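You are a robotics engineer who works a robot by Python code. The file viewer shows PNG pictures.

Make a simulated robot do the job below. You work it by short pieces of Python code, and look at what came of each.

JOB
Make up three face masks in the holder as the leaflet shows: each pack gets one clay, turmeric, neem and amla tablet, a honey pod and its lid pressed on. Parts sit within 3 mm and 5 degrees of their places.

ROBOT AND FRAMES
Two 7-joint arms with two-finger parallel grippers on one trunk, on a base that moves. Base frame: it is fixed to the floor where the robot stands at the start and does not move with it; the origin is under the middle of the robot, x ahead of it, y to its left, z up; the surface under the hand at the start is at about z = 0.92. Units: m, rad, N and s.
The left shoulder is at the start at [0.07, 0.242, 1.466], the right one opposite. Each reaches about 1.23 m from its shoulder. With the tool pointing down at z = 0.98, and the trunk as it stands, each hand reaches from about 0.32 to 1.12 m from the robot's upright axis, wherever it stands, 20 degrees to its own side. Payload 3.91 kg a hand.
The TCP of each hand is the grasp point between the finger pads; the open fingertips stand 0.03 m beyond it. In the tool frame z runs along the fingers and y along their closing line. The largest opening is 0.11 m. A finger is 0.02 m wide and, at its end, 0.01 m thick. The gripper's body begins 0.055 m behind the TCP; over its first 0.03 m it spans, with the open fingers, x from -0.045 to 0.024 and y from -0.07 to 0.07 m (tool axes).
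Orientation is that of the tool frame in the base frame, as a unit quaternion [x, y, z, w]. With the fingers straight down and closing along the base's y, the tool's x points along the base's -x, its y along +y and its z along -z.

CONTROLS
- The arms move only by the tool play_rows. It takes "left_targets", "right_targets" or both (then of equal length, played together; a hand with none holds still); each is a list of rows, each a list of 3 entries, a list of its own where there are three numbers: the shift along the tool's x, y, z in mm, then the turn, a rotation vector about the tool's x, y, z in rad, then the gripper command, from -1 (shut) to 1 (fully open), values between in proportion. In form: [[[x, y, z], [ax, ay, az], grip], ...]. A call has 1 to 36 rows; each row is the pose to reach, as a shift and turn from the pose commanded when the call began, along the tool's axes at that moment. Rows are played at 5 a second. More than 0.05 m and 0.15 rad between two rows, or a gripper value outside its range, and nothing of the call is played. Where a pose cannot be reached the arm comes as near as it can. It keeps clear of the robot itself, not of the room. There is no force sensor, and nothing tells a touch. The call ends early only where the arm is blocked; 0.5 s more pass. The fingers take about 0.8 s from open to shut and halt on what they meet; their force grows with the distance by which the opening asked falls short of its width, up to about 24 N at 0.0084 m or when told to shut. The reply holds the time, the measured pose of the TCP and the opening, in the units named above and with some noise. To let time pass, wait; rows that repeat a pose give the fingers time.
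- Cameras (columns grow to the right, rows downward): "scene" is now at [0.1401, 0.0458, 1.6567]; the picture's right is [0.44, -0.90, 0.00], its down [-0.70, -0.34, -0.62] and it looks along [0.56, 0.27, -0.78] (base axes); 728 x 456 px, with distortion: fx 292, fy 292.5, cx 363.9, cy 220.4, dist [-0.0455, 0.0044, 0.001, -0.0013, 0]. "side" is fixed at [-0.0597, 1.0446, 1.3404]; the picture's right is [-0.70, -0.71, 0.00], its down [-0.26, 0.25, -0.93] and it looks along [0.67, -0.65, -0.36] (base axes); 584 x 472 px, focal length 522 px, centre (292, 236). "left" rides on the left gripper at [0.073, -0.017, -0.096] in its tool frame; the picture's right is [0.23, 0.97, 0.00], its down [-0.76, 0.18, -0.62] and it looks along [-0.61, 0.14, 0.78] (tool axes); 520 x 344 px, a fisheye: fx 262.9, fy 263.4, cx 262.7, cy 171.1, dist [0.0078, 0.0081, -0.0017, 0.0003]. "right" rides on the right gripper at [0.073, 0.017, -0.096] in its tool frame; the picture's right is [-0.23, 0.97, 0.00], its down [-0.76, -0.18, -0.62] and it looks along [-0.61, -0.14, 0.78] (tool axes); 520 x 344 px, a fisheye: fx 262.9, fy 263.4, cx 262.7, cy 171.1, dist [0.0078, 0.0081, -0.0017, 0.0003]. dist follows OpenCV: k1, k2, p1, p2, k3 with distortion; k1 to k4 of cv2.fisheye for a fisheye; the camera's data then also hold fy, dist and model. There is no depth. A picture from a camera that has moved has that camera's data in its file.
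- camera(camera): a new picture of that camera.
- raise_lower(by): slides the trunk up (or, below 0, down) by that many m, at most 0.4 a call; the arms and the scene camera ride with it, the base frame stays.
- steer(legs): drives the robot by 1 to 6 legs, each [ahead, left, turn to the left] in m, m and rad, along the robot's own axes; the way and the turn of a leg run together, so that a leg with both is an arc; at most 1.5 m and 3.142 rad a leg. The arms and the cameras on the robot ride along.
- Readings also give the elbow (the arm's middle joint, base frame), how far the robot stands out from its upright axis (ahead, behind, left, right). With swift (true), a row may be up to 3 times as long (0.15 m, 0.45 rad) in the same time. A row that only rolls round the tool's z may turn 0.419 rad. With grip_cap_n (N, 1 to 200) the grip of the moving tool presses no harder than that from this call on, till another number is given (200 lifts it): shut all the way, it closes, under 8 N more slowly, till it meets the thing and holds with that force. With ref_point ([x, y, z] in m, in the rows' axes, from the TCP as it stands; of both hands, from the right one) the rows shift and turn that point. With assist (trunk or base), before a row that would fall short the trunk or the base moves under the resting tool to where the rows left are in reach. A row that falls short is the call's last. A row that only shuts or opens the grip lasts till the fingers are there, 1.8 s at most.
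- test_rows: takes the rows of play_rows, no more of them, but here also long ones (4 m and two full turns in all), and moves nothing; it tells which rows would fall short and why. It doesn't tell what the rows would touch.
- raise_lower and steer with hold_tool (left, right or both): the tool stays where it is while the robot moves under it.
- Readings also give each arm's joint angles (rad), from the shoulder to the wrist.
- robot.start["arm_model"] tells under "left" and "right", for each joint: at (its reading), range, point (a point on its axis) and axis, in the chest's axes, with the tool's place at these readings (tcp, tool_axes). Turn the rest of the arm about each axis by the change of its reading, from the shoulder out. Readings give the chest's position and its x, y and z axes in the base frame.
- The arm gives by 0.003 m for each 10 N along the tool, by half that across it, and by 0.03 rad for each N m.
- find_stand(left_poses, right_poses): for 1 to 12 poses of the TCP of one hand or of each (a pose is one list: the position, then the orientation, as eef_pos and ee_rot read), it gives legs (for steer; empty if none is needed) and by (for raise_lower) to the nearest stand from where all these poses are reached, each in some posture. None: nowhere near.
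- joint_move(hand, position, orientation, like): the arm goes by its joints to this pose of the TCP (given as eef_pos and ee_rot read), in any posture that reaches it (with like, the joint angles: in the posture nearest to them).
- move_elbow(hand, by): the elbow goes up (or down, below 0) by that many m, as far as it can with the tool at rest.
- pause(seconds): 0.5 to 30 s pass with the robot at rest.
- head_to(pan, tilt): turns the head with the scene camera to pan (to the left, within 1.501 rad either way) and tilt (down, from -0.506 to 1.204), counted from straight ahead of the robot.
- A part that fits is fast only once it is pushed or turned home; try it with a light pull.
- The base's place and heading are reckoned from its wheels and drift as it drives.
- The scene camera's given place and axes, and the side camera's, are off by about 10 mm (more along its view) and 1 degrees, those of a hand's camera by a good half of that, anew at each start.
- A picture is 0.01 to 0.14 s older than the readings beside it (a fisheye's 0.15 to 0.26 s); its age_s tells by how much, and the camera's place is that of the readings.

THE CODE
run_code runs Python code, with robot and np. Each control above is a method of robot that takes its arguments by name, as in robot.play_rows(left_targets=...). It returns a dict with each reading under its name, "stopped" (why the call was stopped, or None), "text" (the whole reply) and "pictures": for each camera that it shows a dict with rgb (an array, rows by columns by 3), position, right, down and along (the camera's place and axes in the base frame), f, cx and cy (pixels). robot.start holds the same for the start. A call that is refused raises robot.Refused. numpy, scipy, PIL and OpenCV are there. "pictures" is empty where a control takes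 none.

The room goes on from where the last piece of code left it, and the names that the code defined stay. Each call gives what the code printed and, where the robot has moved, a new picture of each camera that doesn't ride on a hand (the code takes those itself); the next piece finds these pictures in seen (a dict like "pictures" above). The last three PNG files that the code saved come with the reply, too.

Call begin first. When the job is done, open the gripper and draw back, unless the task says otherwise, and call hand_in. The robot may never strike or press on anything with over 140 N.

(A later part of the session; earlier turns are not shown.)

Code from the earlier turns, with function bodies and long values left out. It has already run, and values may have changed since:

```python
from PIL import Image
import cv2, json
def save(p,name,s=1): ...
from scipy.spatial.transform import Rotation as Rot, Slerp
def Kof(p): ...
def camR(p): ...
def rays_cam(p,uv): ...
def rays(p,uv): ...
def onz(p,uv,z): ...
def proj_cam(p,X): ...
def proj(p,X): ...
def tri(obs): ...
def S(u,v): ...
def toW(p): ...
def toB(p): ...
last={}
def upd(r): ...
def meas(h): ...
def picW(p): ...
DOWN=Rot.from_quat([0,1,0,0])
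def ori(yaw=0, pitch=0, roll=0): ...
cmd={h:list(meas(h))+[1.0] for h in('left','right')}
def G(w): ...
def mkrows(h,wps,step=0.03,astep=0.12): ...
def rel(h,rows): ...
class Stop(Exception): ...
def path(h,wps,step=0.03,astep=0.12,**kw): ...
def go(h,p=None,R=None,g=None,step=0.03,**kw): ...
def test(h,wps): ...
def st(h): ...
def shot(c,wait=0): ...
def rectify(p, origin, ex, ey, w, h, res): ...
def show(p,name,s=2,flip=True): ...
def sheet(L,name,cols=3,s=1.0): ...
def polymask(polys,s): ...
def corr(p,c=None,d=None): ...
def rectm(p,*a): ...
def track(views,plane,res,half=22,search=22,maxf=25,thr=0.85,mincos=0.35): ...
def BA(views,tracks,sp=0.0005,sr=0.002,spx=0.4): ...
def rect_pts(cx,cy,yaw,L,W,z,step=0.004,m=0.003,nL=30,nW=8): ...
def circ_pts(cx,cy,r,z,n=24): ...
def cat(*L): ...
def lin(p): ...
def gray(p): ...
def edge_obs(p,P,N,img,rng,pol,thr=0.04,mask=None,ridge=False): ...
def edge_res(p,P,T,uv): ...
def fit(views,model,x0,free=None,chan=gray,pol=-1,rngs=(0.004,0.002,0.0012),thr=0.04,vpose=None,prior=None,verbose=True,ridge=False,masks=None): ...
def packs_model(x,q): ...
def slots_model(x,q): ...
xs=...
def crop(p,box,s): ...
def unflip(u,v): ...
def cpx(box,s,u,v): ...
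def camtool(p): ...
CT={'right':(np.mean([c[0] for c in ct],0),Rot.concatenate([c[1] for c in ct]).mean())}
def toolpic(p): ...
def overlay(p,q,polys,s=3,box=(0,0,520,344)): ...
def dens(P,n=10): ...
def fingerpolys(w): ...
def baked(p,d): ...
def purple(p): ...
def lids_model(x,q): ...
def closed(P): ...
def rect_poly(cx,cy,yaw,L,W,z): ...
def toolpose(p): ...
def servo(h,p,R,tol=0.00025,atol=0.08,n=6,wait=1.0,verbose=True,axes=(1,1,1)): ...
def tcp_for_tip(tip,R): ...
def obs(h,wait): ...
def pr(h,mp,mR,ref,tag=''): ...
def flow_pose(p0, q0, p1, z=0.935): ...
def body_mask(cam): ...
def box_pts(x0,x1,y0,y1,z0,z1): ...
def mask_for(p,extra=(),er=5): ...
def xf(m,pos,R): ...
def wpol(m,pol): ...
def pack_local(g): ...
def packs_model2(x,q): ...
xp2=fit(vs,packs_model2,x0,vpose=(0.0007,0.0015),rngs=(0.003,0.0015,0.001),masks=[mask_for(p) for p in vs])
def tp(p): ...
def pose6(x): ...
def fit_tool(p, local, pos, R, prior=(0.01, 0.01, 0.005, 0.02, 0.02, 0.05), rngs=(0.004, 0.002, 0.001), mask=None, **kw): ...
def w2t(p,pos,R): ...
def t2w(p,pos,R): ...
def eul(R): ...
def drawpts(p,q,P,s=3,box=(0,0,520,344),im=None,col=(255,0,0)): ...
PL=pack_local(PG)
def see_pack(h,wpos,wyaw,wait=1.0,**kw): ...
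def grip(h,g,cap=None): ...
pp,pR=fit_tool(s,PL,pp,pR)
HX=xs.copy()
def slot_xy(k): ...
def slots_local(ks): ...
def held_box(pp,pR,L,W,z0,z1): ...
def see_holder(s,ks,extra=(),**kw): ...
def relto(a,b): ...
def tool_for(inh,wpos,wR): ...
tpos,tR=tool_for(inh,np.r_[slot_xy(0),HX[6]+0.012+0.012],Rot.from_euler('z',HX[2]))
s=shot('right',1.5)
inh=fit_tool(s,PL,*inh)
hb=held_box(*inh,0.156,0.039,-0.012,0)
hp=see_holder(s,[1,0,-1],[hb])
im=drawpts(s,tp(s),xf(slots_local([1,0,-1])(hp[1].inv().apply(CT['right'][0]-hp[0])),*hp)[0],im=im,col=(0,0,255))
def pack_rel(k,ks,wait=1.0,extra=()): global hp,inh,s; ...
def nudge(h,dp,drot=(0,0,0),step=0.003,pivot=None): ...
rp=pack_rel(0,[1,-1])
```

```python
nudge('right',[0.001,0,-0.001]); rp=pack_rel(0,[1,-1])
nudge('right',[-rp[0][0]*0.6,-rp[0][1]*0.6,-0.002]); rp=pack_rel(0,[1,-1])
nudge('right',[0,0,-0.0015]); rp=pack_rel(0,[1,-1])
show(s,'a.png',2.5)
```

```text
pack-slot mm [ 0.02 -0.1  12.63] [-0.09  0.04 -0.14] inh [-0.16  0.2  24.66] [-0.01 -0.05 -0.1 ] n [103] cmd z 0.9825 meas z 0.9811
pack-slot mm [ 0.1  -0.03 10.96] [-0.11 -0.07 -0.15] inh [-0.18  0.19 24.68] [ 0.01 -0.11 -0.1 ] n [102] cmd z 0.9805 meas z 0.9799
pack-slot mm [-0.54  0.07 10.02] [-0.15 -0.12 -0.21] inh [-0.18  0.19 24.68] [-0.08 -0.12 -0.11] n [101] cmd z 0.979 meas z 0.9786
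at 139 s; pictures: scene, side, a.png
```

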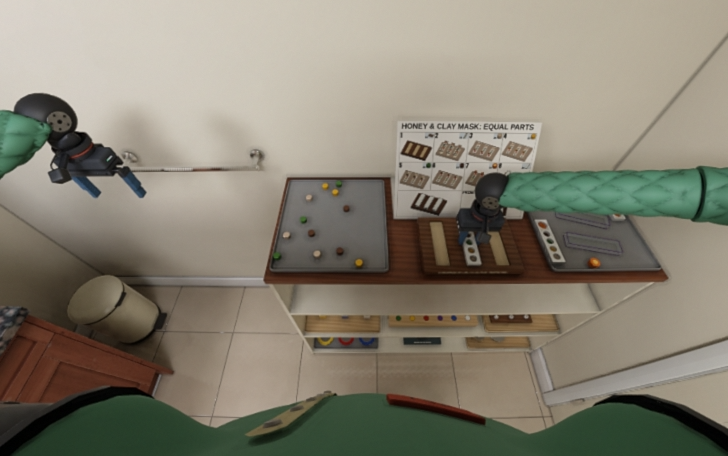

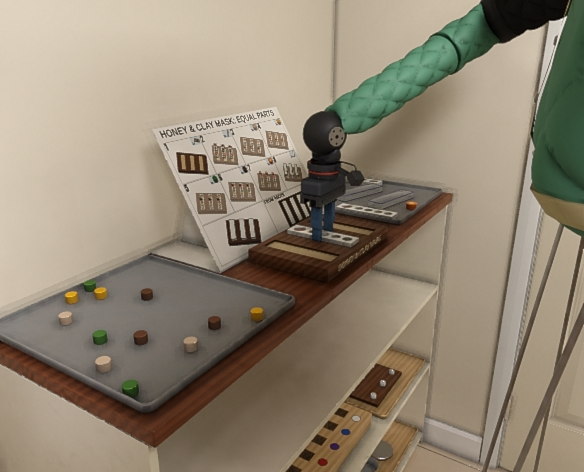

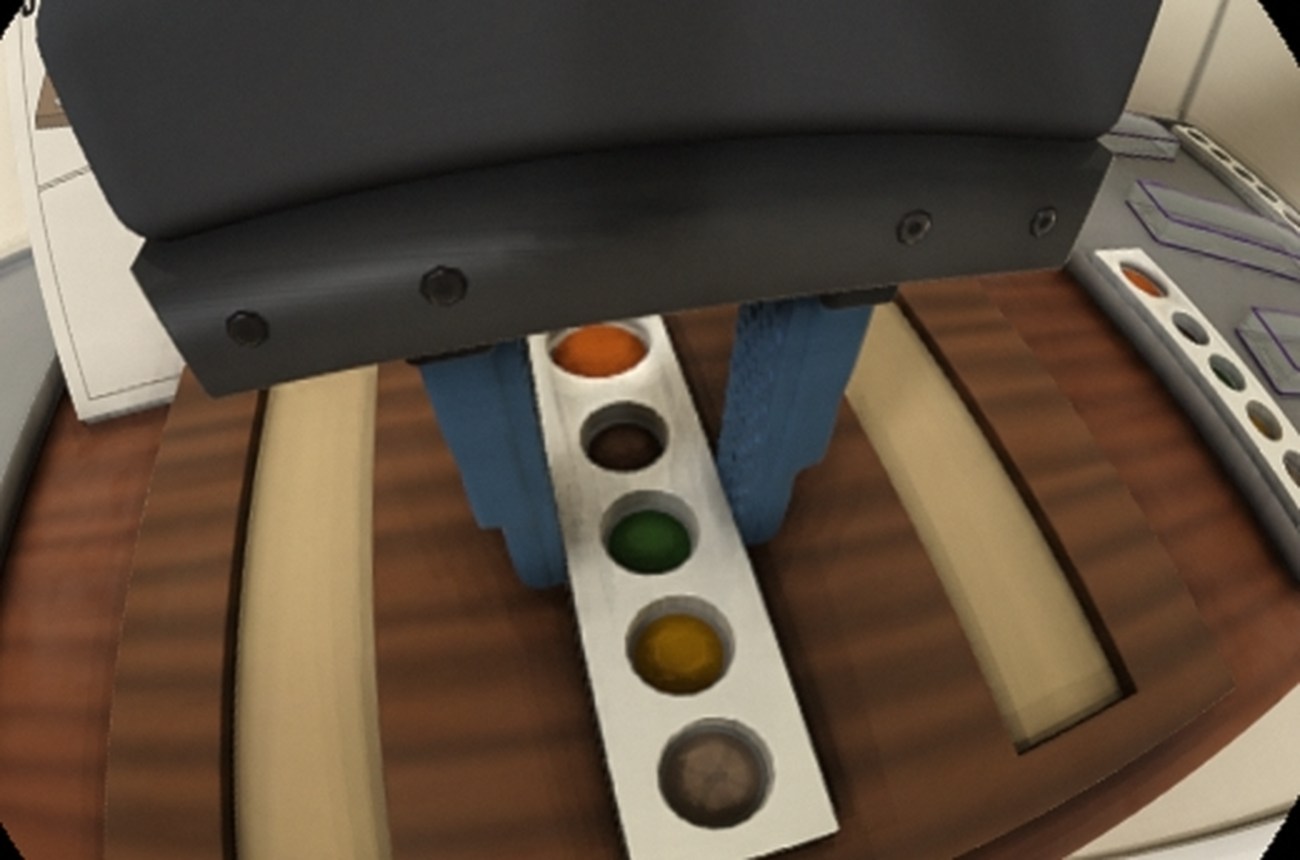

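```python
for i in range(3):
    nudge('right',[0.0002 if i==0 else 0,0,-0.0012]); rp=pack_rel(0,[1,-1])
```

```text
pack-slot mm [-0.41  0.08  9.99] [-0.23 -0.15 -0.24] inh [-0.19  0.18 24.71] [-0.16 -0.15 -0.12] n [102] cmd z 0.9778 meas z 0.9785
pack-slot mm [-0.27  0.25  9.94] [-0.31 -0.14 -0.2 ] inh [-0.2   0.19 24.68] [-0.21 -0.15 -0.11] n [102] cmd z 0.9766 meas z 0.9785
pack-slot mm [-0.09  0.1   9.97] [-0.23 -0.09 -0.19] inh [-0.18  0.22 24.68] [-0.24 -0.13 -0.1 ] n [102] cmd z 0.9754 meas z 0.9785
at 143 s; pictures: scene, side
```

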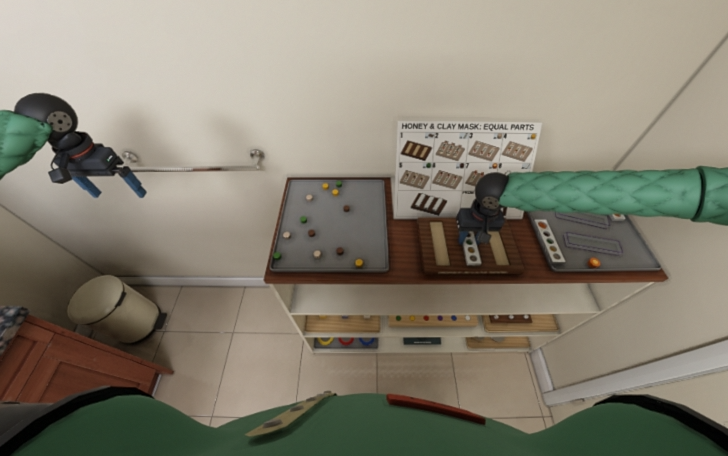

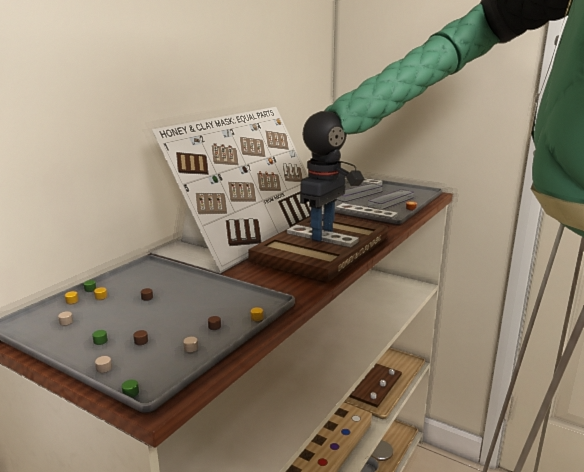

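```python
nudge('right',[0,0,0.0025]); rp=pack_rel(0,[1,-1])
grip('right',G(0.048)); rp=pack_rel(0,[1,-1],0.5)
go('right',cmd['right'][0]+[0,0,0.04],step=0.01)
go('right',[0.60,-0.04,1.03],ori(80,0),1)
a=shot('right',1.5)
go('right',[0.60,-0.05,1.0],ori(80,25),1)
b=shot('right',1.5)
show(a,'a.png',3); show(b,'b.png',3)
```

```text
pack-slot mm [ 0.14 -0.09  9.99] [-0.19 -0.14 -0.08] inh [-0.15  0.23 24.65] [-0.15 -0.12 -0.08] n [102] cmd z 0.9779 meas z 0.9783
pack-slot mm [ 0.24 -0.12  9.87] [-0.14 -0.15 -0.07] inh [-0.06  0.53 24.59] [-0.12 -0.27 -0.07] n [97] cmd z 0.9779 meas z 0.9784
at 154 s; pictures: scene, side, a.png, b.png
```

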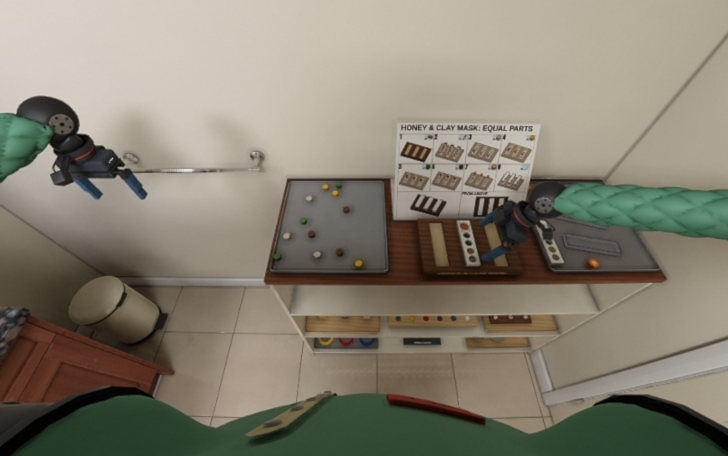

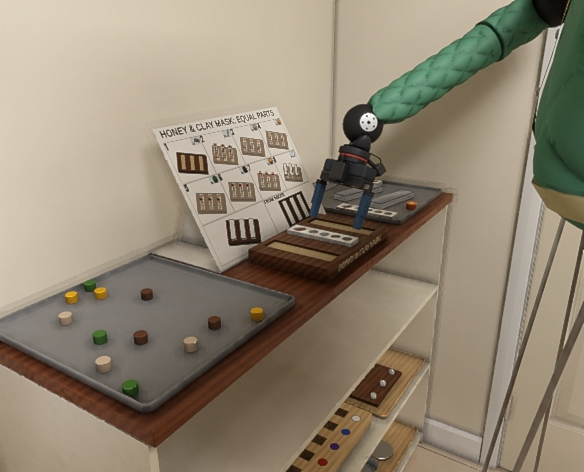

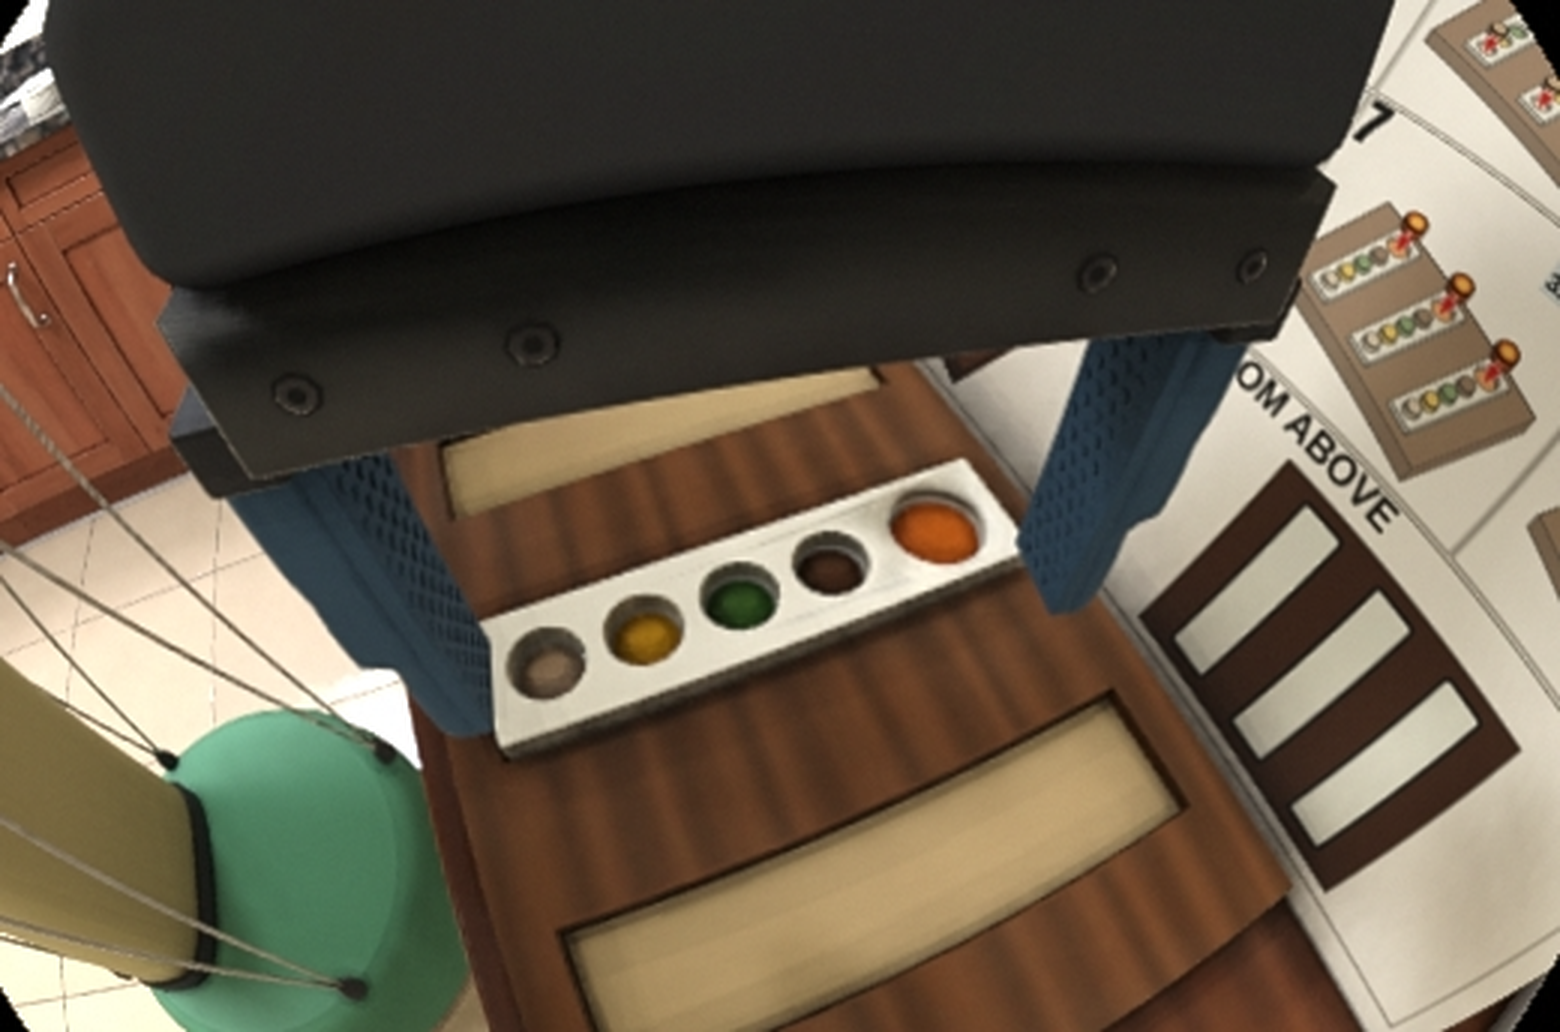

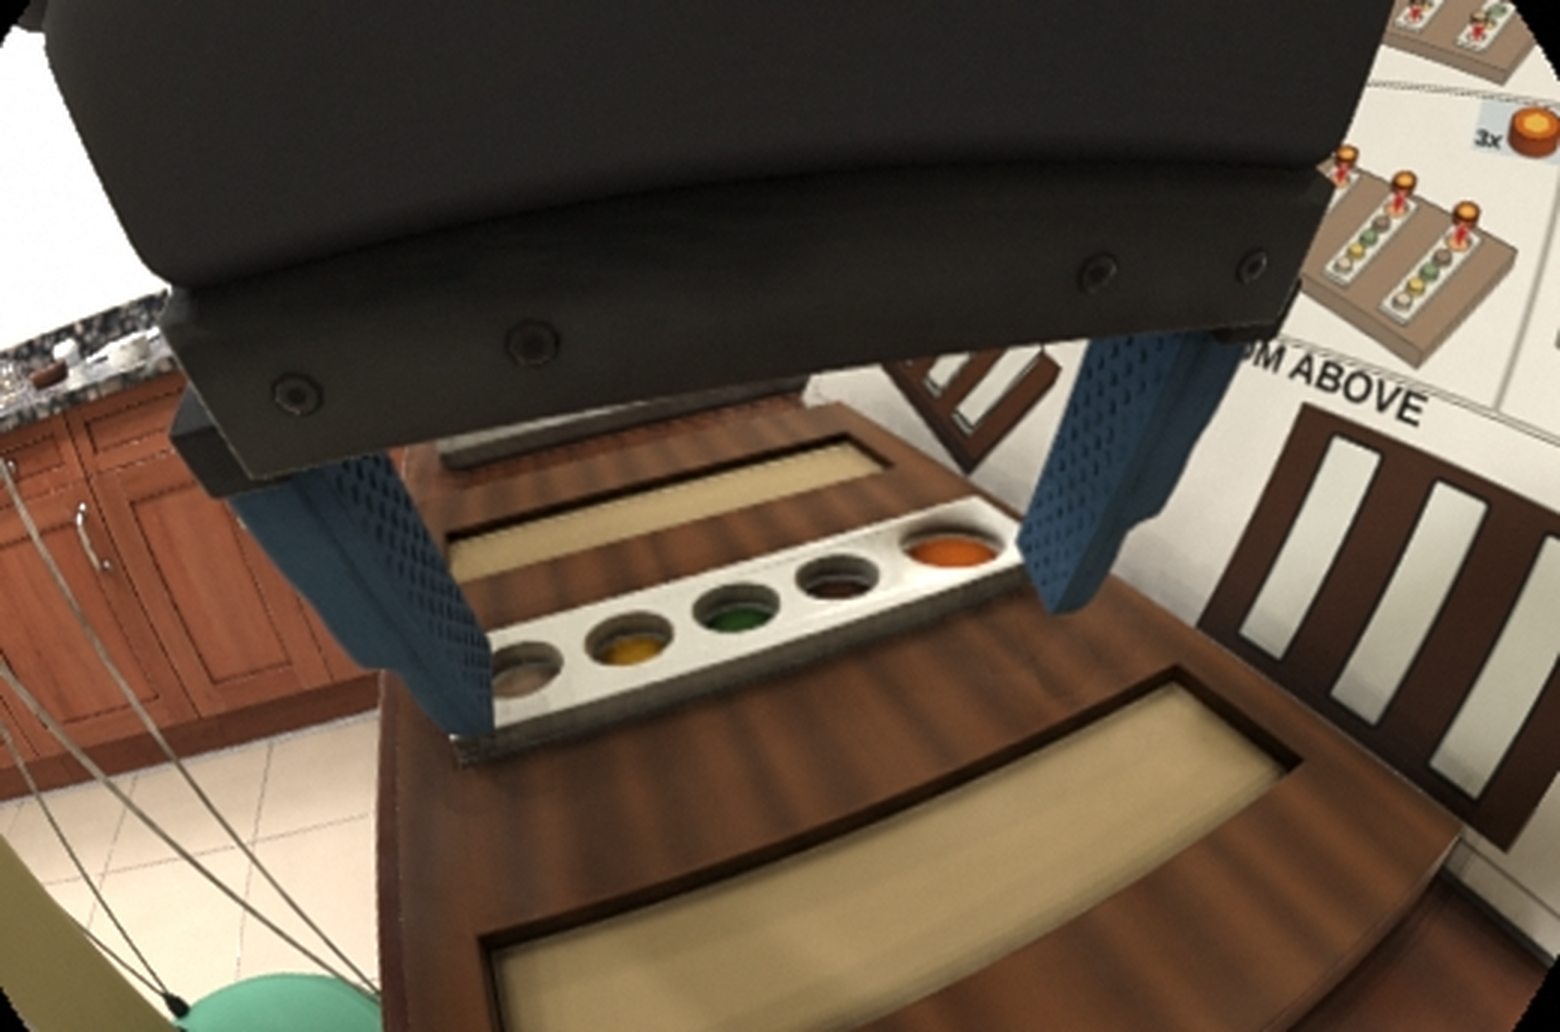

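```python
vs=[a,b]
def m1(x,q): return xf(PL,x[:3],Rot.from_rotvec(x[3:6]))
xa=fit(vs,m1,[HX[0],HX[1],0.953,0,0,HX[2]],vpose=(0.0007,0.0015),masks=[mask_for(p) for p in vs],rngs=(0.003,0.0015,0.001)); Dv=fit.D.copy(); print(xa,Dv*1000)
vb=[baked(p,d) for p,d in zip(vs,Dv)]
def gam(im,g=0.6): return (255*(im/255.)**g).astype(np.uint8)
# vertical section through the pack's right side
ims=[]
for q in vb:
    for y,zc in[(xa[1]-0.019,0.946),(xa[1]-HX[3]+0.020,0.946)]:
        im=gam(rectify(q,[xa[0],y,zc],[1,HX[2],0],[0,0,-1],0.18,0.026,0.0001)).copy()
        for k in range(-12,13,2):
            r_=130-k*10; cv2.line(im,(880,r_),(900,r_),(255,0,0),1); cv2.putText(im,'%.0f'%((zc*1000)+k),(905,r_+4),0,0.4,(255,0,0),1)
        ims.append(im)
Image.fromarray(np.vstack(ims)).save('a.png')
```

```text
n [154, 136] med px 0.12
[ 0.6095 -0.0015  0.9532 -0.0017 -0.0026  0.0024] [[ 0.1825  0.2538  0.2305  0.3189 -0.1825 -0.0749]
 [-0.1824 -0.2539 -0.2304 -0.2826  0.127   0.107 ]]
at 154 s; pictures: a.png
```

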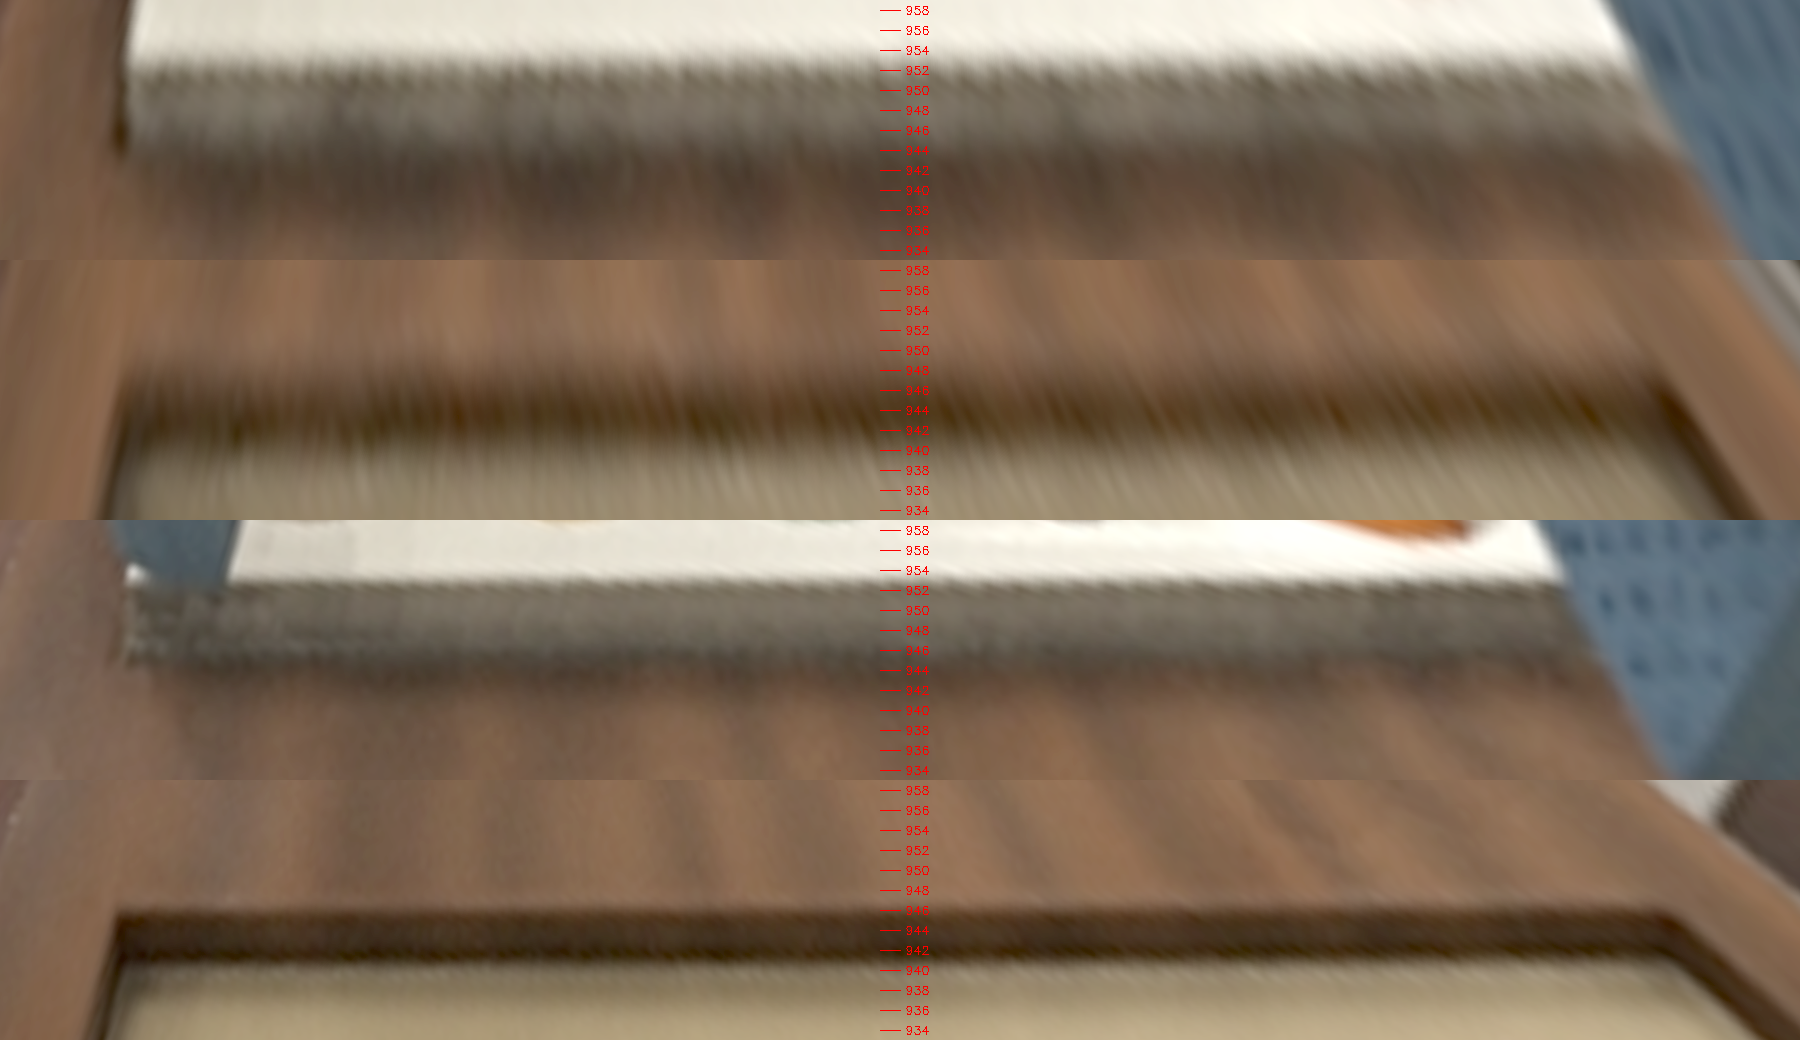

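```python
INH={0:(np.array([0.0002,-0.0001,0.00995]),Rot.from_euler('z',-0.07,degrees=True))}
def holder_local(ks,packs):
    f0=slots_local(ks)
    def f(cam):
        L=[wpol(f0(cam),-1)] if ks else []
        for k in packs: L.append(xf(PL,INH[k][0]+[0,k*HX[3],0],INH[k][1]))
        return cat(*L)
    return f
def see_holder(s,ks,extra=(),packs=None,**kw):
    packs=[k for k in INH if k!=see_holder.skip] if packs is None else packs
    return fit_tool(s,holder_local(ks,packs),*w2t(s,[HX[0],HX[1],HX[6]],Rot.from_euler('z',HX[2])),mask=mask_for(s,extra),prior=(0.003,0.003,0.003,0.005,0.005,0.02),rngs=(0.003,0.0015,0.001),**kw)
see_holder.skip=None
Rc=ori(np.degrees(xp2[8]))
path('right',[([0.60,-0.08,1.06],ori(80,0),G(0.062)),([0.66,-0.35,1.08],Rc,None),([xp2[6],-0.50,1.06],Rc,None),([xp2[6],xp2[7]+0.012,1.01],Rc,None,0.012)])
s,pp,pR=see_pack('right',[xp2[6],xp2[7],xp2[9]],xp2[8]+np.pi); st('right')
show(s,'a.png',2.5)
```

```text
n [170] med px 0.15
pack in tool mm [  0.69 -10.76  72.91] rot [  0.46  -0.23 179.62] world [ 0.7864 -0.5317  0.9359]
right t 161.9 pos [ 0.7875 -0.5214  1.009 ] err mm [-0.4  0.5 -1. ] rot err deg [ 0.23 -0.02  0.25] w 0.0626 elbow [ 0.34 -0.41  1.42] q [ 1.37  1.09 -1.89  0.97  1.79 -1.1  -0.18]
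at 162 s; pictures: scene, side, a.png
```

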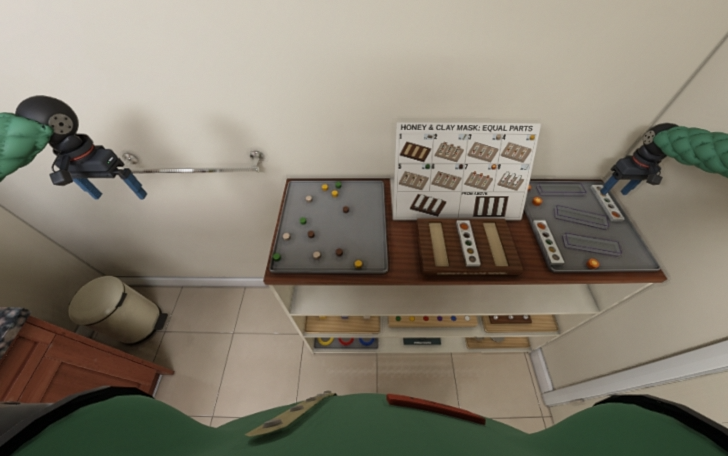

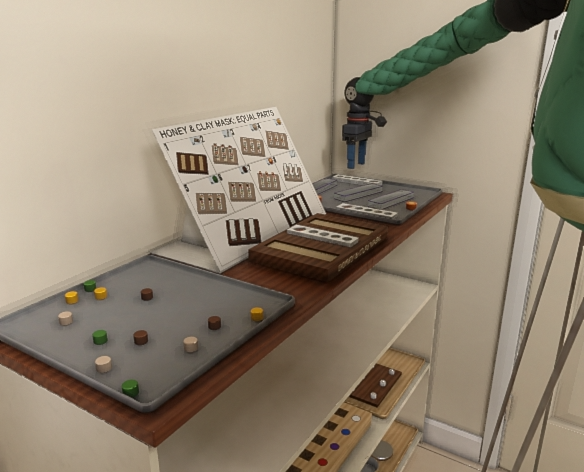

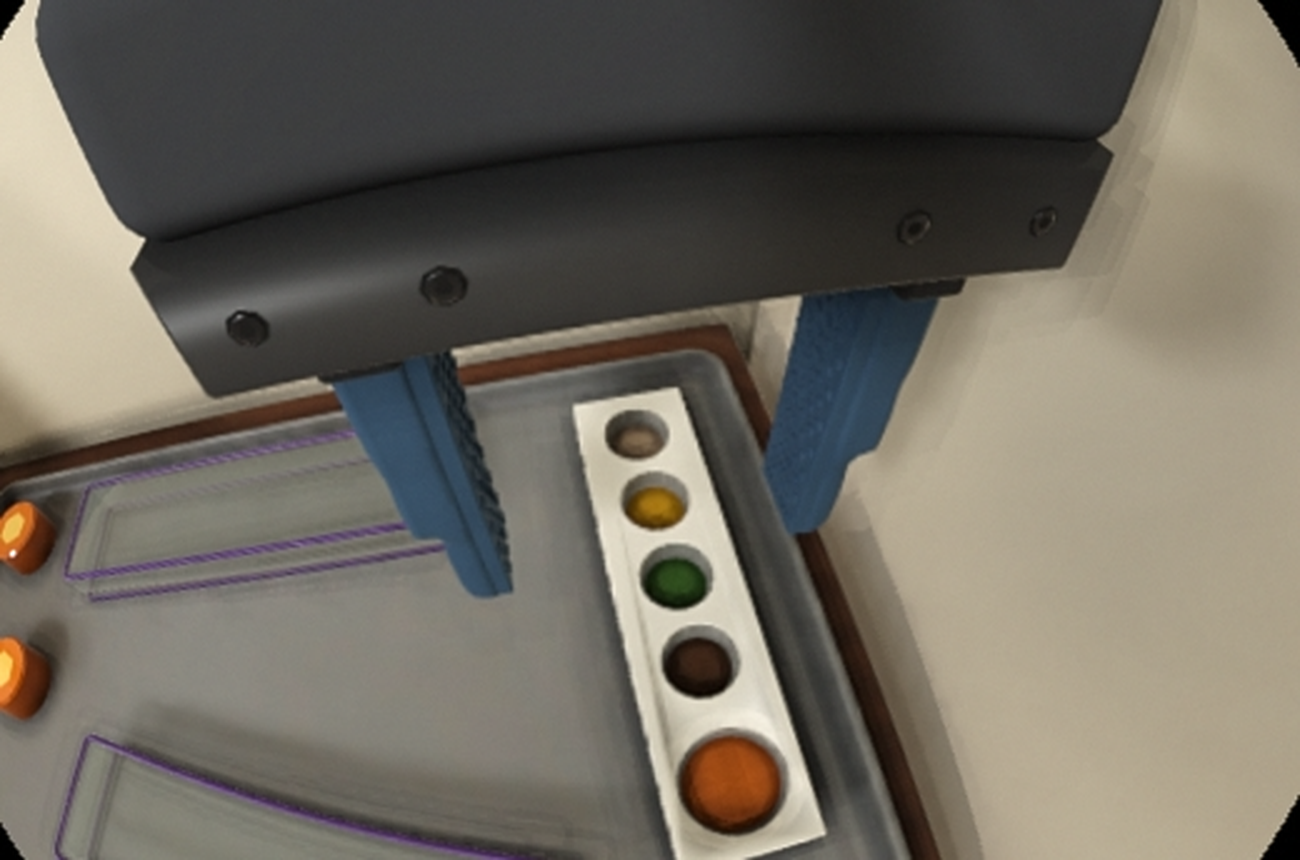

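```python
Cw=t2w(s,pp,pR)[0]
d=toolpose(s)[1].apply(pp-[0,-0.0075,0.036]); go('right',cmd['right'][0]+d,step=0.01)
s,pp,pR=see_pack('right',Cw,xp2[8]+np.pi)
d=toolpose(s)[1].apply(pp-[0,-0.0075,0.0243]); go('right',cmd['right'][0]+d,step=0.004)
s,pp,pR=see_pack('right',Cw,xp2[8]+np.pi); st('right')
assert abs(pp[2]-0.0243)<0.0012
print(grip('right',-1,12))
s=shot('right',0.5); pp,pR=fit_tool(s,PL,np.array([pp[0],0.0002,pp[2]]),pR); print(pp*1000,eul(DOWN*pR),s['w'])
path('right',[(cmd['right'][0]+[0,0.002,0.015],None,None,0.005),(cmd['right'][0]+[0,0.02,0.07],None,None,0.015)])
s=shot('right',1.0); pp,pR=fit_tool(s,PL,pp,pR); print(pp*1000,eul(DOWN*pR),s['w'])
show(s,'a.png',2.5)
```

```text
n [148] med px 0.17
pack in tool mm [-0.8  -6.7  36.31] rot [  0.17  -0.09 179.67] world [ 0.7865 -0.5314  0.936 ]
n [129] med px 0.18
pack in tool mm [ 1.41 -8.05 24.23] rot [  0.25  -0.04 179.68] world [ 0.7859 -0.5303  0.9354]
right t 166.6 pos [ 0.788  -0.5236  0.9612] err mm [-0.   0.6  0.1] rot err deg [ 0.23 -0.02  0.25] w 0.0626 elbow [ 0.36 -0.4   1.39] q [ 1.31  1.03 -1.91  0.89  1.85 -1.05 -0.22]
0.0377
n [113] med px 0.24
[ 1.1277  0.3014 25.0255] [  0.     0.49 179.96] 0.0377
n [113] med px 0.26
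[ 1.1188  0.3229 25.0727] [ -0.1    0.59 179.95] 0.0377
at 172 s; pictures: scene, side, a.png
```

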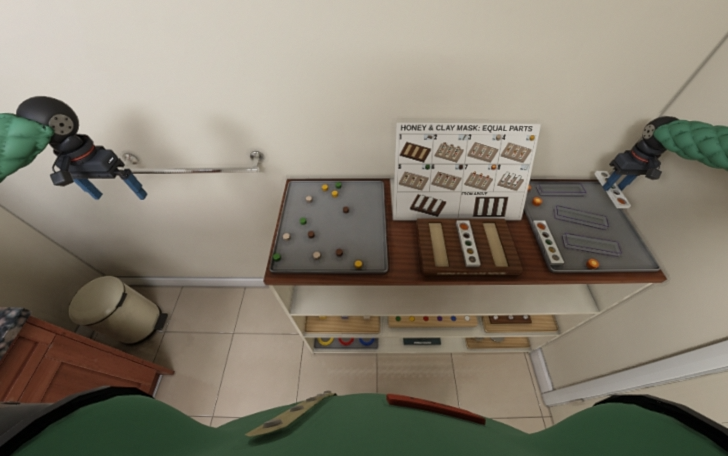

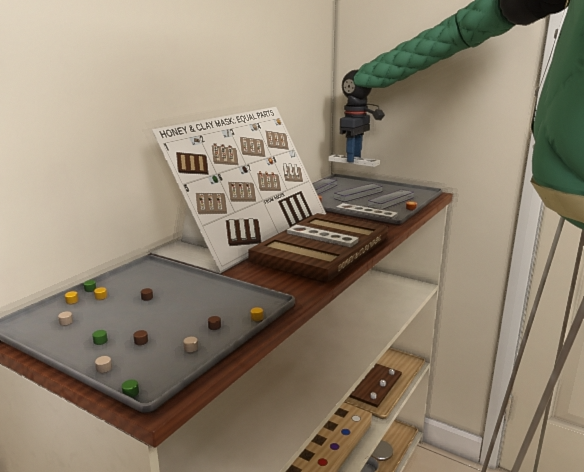

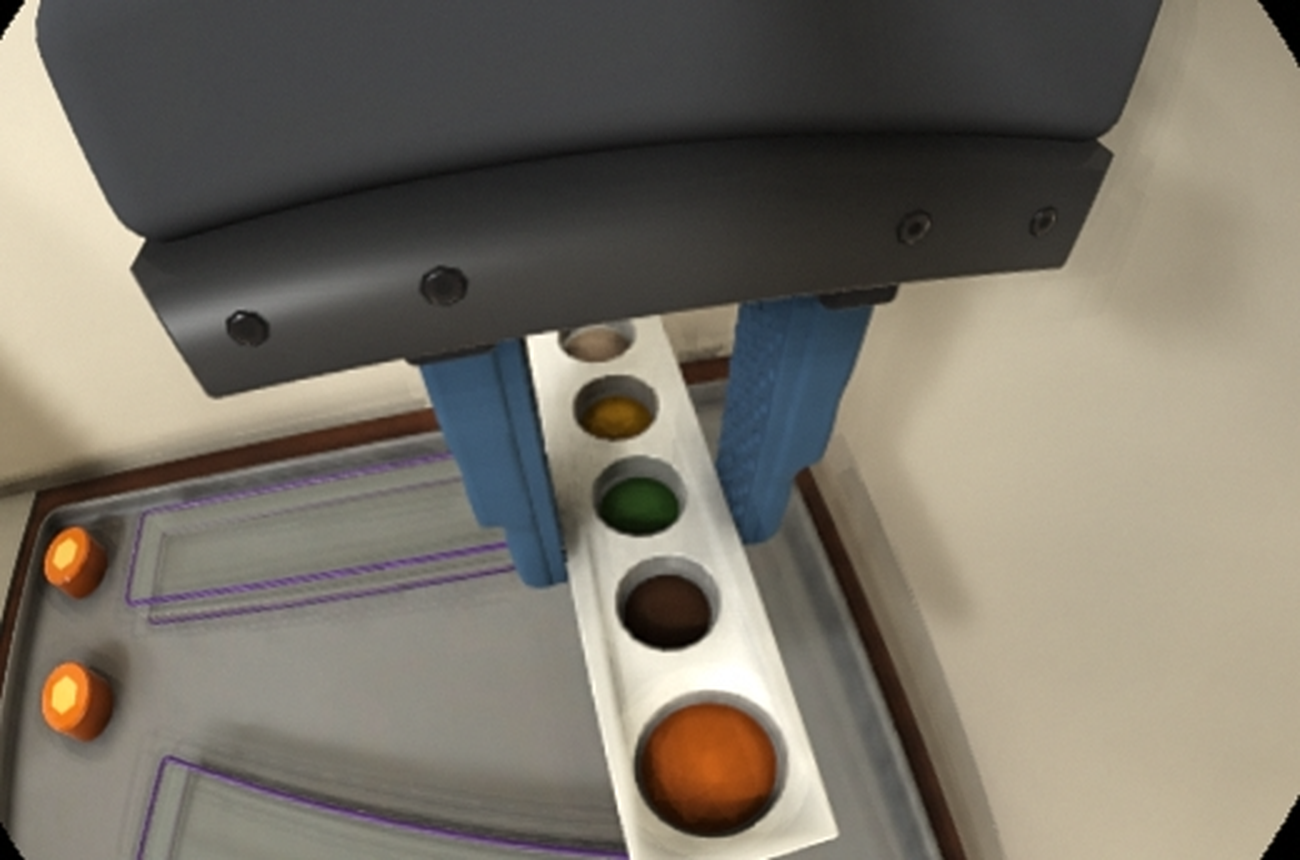

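```python
inh=(pp,pR)
tpos,tR=tool_for(inh,np.r_[slot_xy(1),HX[6]+0.028],Rot.from_euler('z',HX[2]))
path('right',[([0.70,-0.40,1.05],None,None),([0.61,-0.10,1.05],None,None)],step=0.025)
wps=[([0.60,-0.05,1.05],ori(90),None),([0.60,0.03,1.05],ori(170),None),([tpos[0],tpos[1],1.04],tR,None)]
print(test('right',wps))
path('right',wps,step=0.025); st('right')
go('right',tpos,step=0.01)
see_holder.skip=1
rp=pack_rel(1,[1,-1],1.5)
def dbg(ks,name='a.png'):
    im=drawpts(s,tp(s),xf(PL,*inh)[0]); im=drawpts(s,tp(s),xf(holder_local(ks,[k for k in INH if k!=see_holder.skip])(hp[1].inv().apply(CT['right'][0]-hp[0])),*hp)[0],im=im,col=(0,0,255))
    Image.fromarray(im).save(name)
dbg([1,-1])
```

```text
every row is in reach
right t 183.3 pos [0.6076 0.0853 1.0371] err mm [-0.5  0.6 -2.9] rot err deg [ 0.04 -0.23  0.2 ] w 0.0377 elbow [ 0.45 -0.33  1.47] q [ 1.58  0.84 -2.13  2.09  1.26 -1.09 -1.82]
pack-slot mm [-2.08  0.52 26.29] [-0.13 -0.55  0.21] inh [ 1.09  0.28 24.98] [ -0.07   0.46 179.99] n [194] cmd z 0.9962 meas z 0.9952
at 186 s; pictures: scene, side, a.png
```

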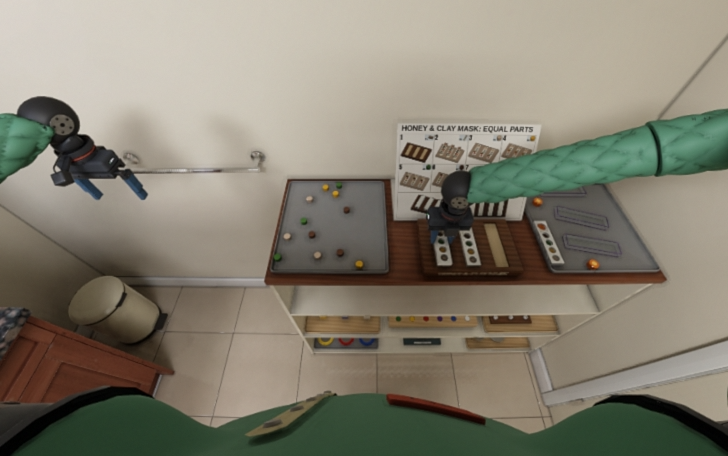

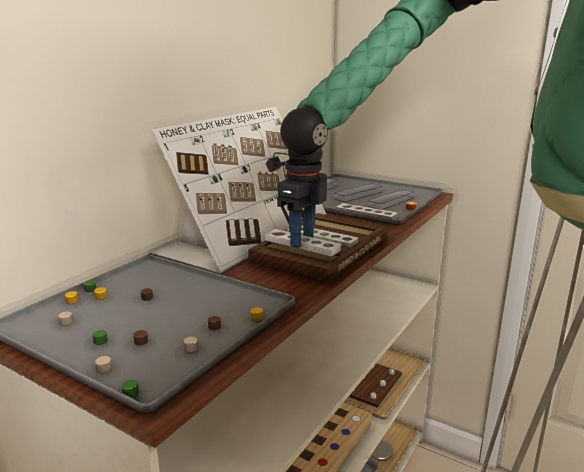

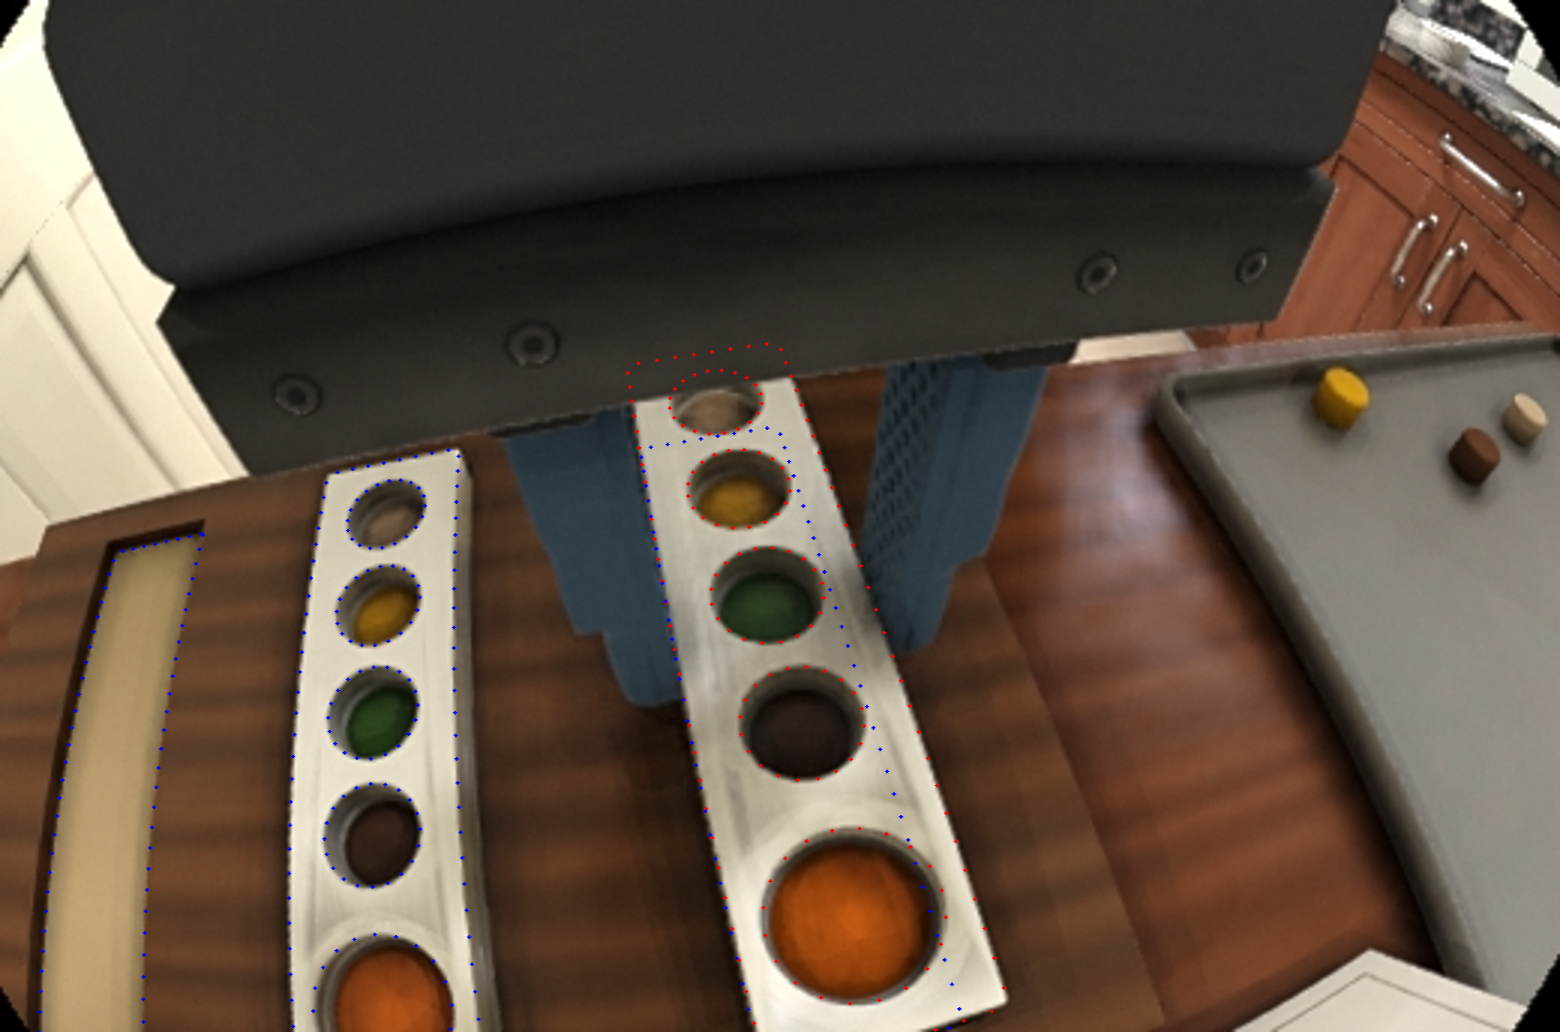

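```python
def align_pack(k,ks,z=0.0165,n=5,tol=0.00045):
    global rp
    for i in range(n):
        rv=rp[1].as_rotvec(); g=0.9 if i==0 else 0.7
        ok=np.abs(rp[0][:2]).max()<tol and abs(rp[0][2]-z)<0.0015 and abs(np.degrees(rv[2]))<0.25 and np.degrees(np.abs(rv[:2]).max())<0.5
        if ok: return True
        nudge('right',[-rp[0][0]*g,-rp[0][1]*g,(z-rp[0][2])*(1 if i==0 else 0.6)],-rv*(0.7 if i==0 else 0.4)); rp=pack_rel(k,ks)
    return False
def lower_pack(k,ks):
    global rp
    for i in range(7):
        dz=max(-0.0025,0.009-rp[0][2]); z0=rp[0][2]
        nudge('right',[-rp[0][0]*0.4,-rp[0][1]*0.4,dz]); rp=pack_rel(k,ks)
        if rp[0][2]<0.0106 and z0-rp[0][2]<0.0004: return True
        if toolpose(s)[0][2]-cmd['right'][0][2]>0.0028: return False
ok=align_pack(1,[-1]); print(ok)
if ok: print(lower_pack(1,[-1]))
```

```text
pack-slot mm [ 0.45  0.38 16.09] [0.   0.13 0.14] inh [ 1.06  0.28 25.03] [  0.03   0.52 179.99] n [181] cmd z 0.9864 meas z 0.9846
True
pack-slot mm [ 0.45  0.34 13.62] [0.03 0.23 0.11] inh [ 0.98  0.25 25.14] [   0.09    0.55 -180.  ] n [179] cmd z 0.9839 meas z 0.9823
pack-slot mm [-1.36 -4.26 10.64] [0.25 0.42 0.15] inh [ 0.99  0.26 25.15] [   0.08    0.56 -179.98] n [50] cmd z 0.9814 meas z 0.9808
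pack-slot mm [ 0.53  1.3  10.24] [-0.29  0.26  0.11] inh [ 1.06  0.3  25.04] [   0.09    0.59 -179.99] n [173] cmd z 0.9797 meas z 0.9789
pack-slot mm [ 0.52  1.28 10.09] [-0.31  0.3   0.1 ] inh [ 1.02  0.27 25.12] [   0.05    0.61 -179.99] n [173] cmd z 0.9785 meas z 0.9788
True
at 194 s; pictures: scene, side
```

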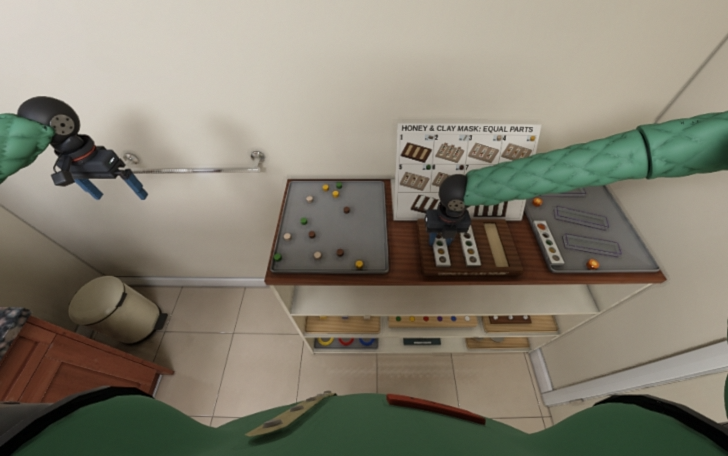

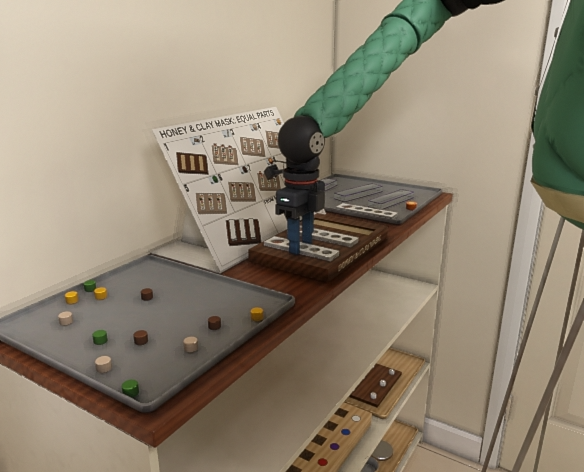

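```python
def fit_multi(s,local,pos,R,offs,**kw):
    best=None
    for o in offs:
        try: r=fit_tool(s,local,np.array(pos)+o,R,verbose=False,**kw)
        except Exception as e: continue
        sc=fit.n[0]*np.exp(-fit.e)
        if best is None or sc>best[0]: best=(sc,r,fit.n,fit.e)
    fit.n,fit.e=best[2:]; return best[1]
OFFS=[np.array(o)/1000 for o in[(0,0,0),(1.5,1.5,0),(-1.5,1.5,0),(1.5,-1.5,0),(-1.5,-1.5,0)]]
def see_holder(s,ks,extra=(),packs=None,verbose=False):
    packs=[k for k in INH if k!=see_holder.skip] if packs is None else packs
    return fit_multi(s,holder_local(ks,packs),*w2t(s,[HX[0],HX[1],HX[6]],Rot.from_euler('z',HX[2])),OFFS,mask=mask_for(s,extra),prior=(0.003,0.003,0.003,0.005,0.005,0.02),rngs=(0.003,0.0015,0.001))
see_holder.skip=1
nudge('right',[-0.0005,-0.0014,0.0008]); rp=pack_rel(1,[-1])
grip('right',G(0.048)); rp=pack_rel(1,[-1],0.5)
INH[1]=(np.r_[rp[0][:2],0.00995],Rot.from_euler('z',rp[1].as_rotvec()[2]))
go('right',cmd['right'][0]+[0,0,0.07],step=0.012)
s=shot('right',1.0); show(s,'a.png',2.5)
```

```text
pack-slot mm [-0.27  0.45 10.21] [-0.13  0.34  0.15] inh [ 1.02  0.25 25.15] [   0.03    0.67 -179.99] n [173] cmd z 0.9793 meas z 0.9794
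pack-slot mm [-0.68 -0.25 10.31] [-0.03  0.33  0.15] inh [ 1.62  0.96 24.41] [  0.1    0.59 179.96] n [172] cmd z 0.9793 meas z 0.9784
at 200 s; pictures: scene, side, a.png
```

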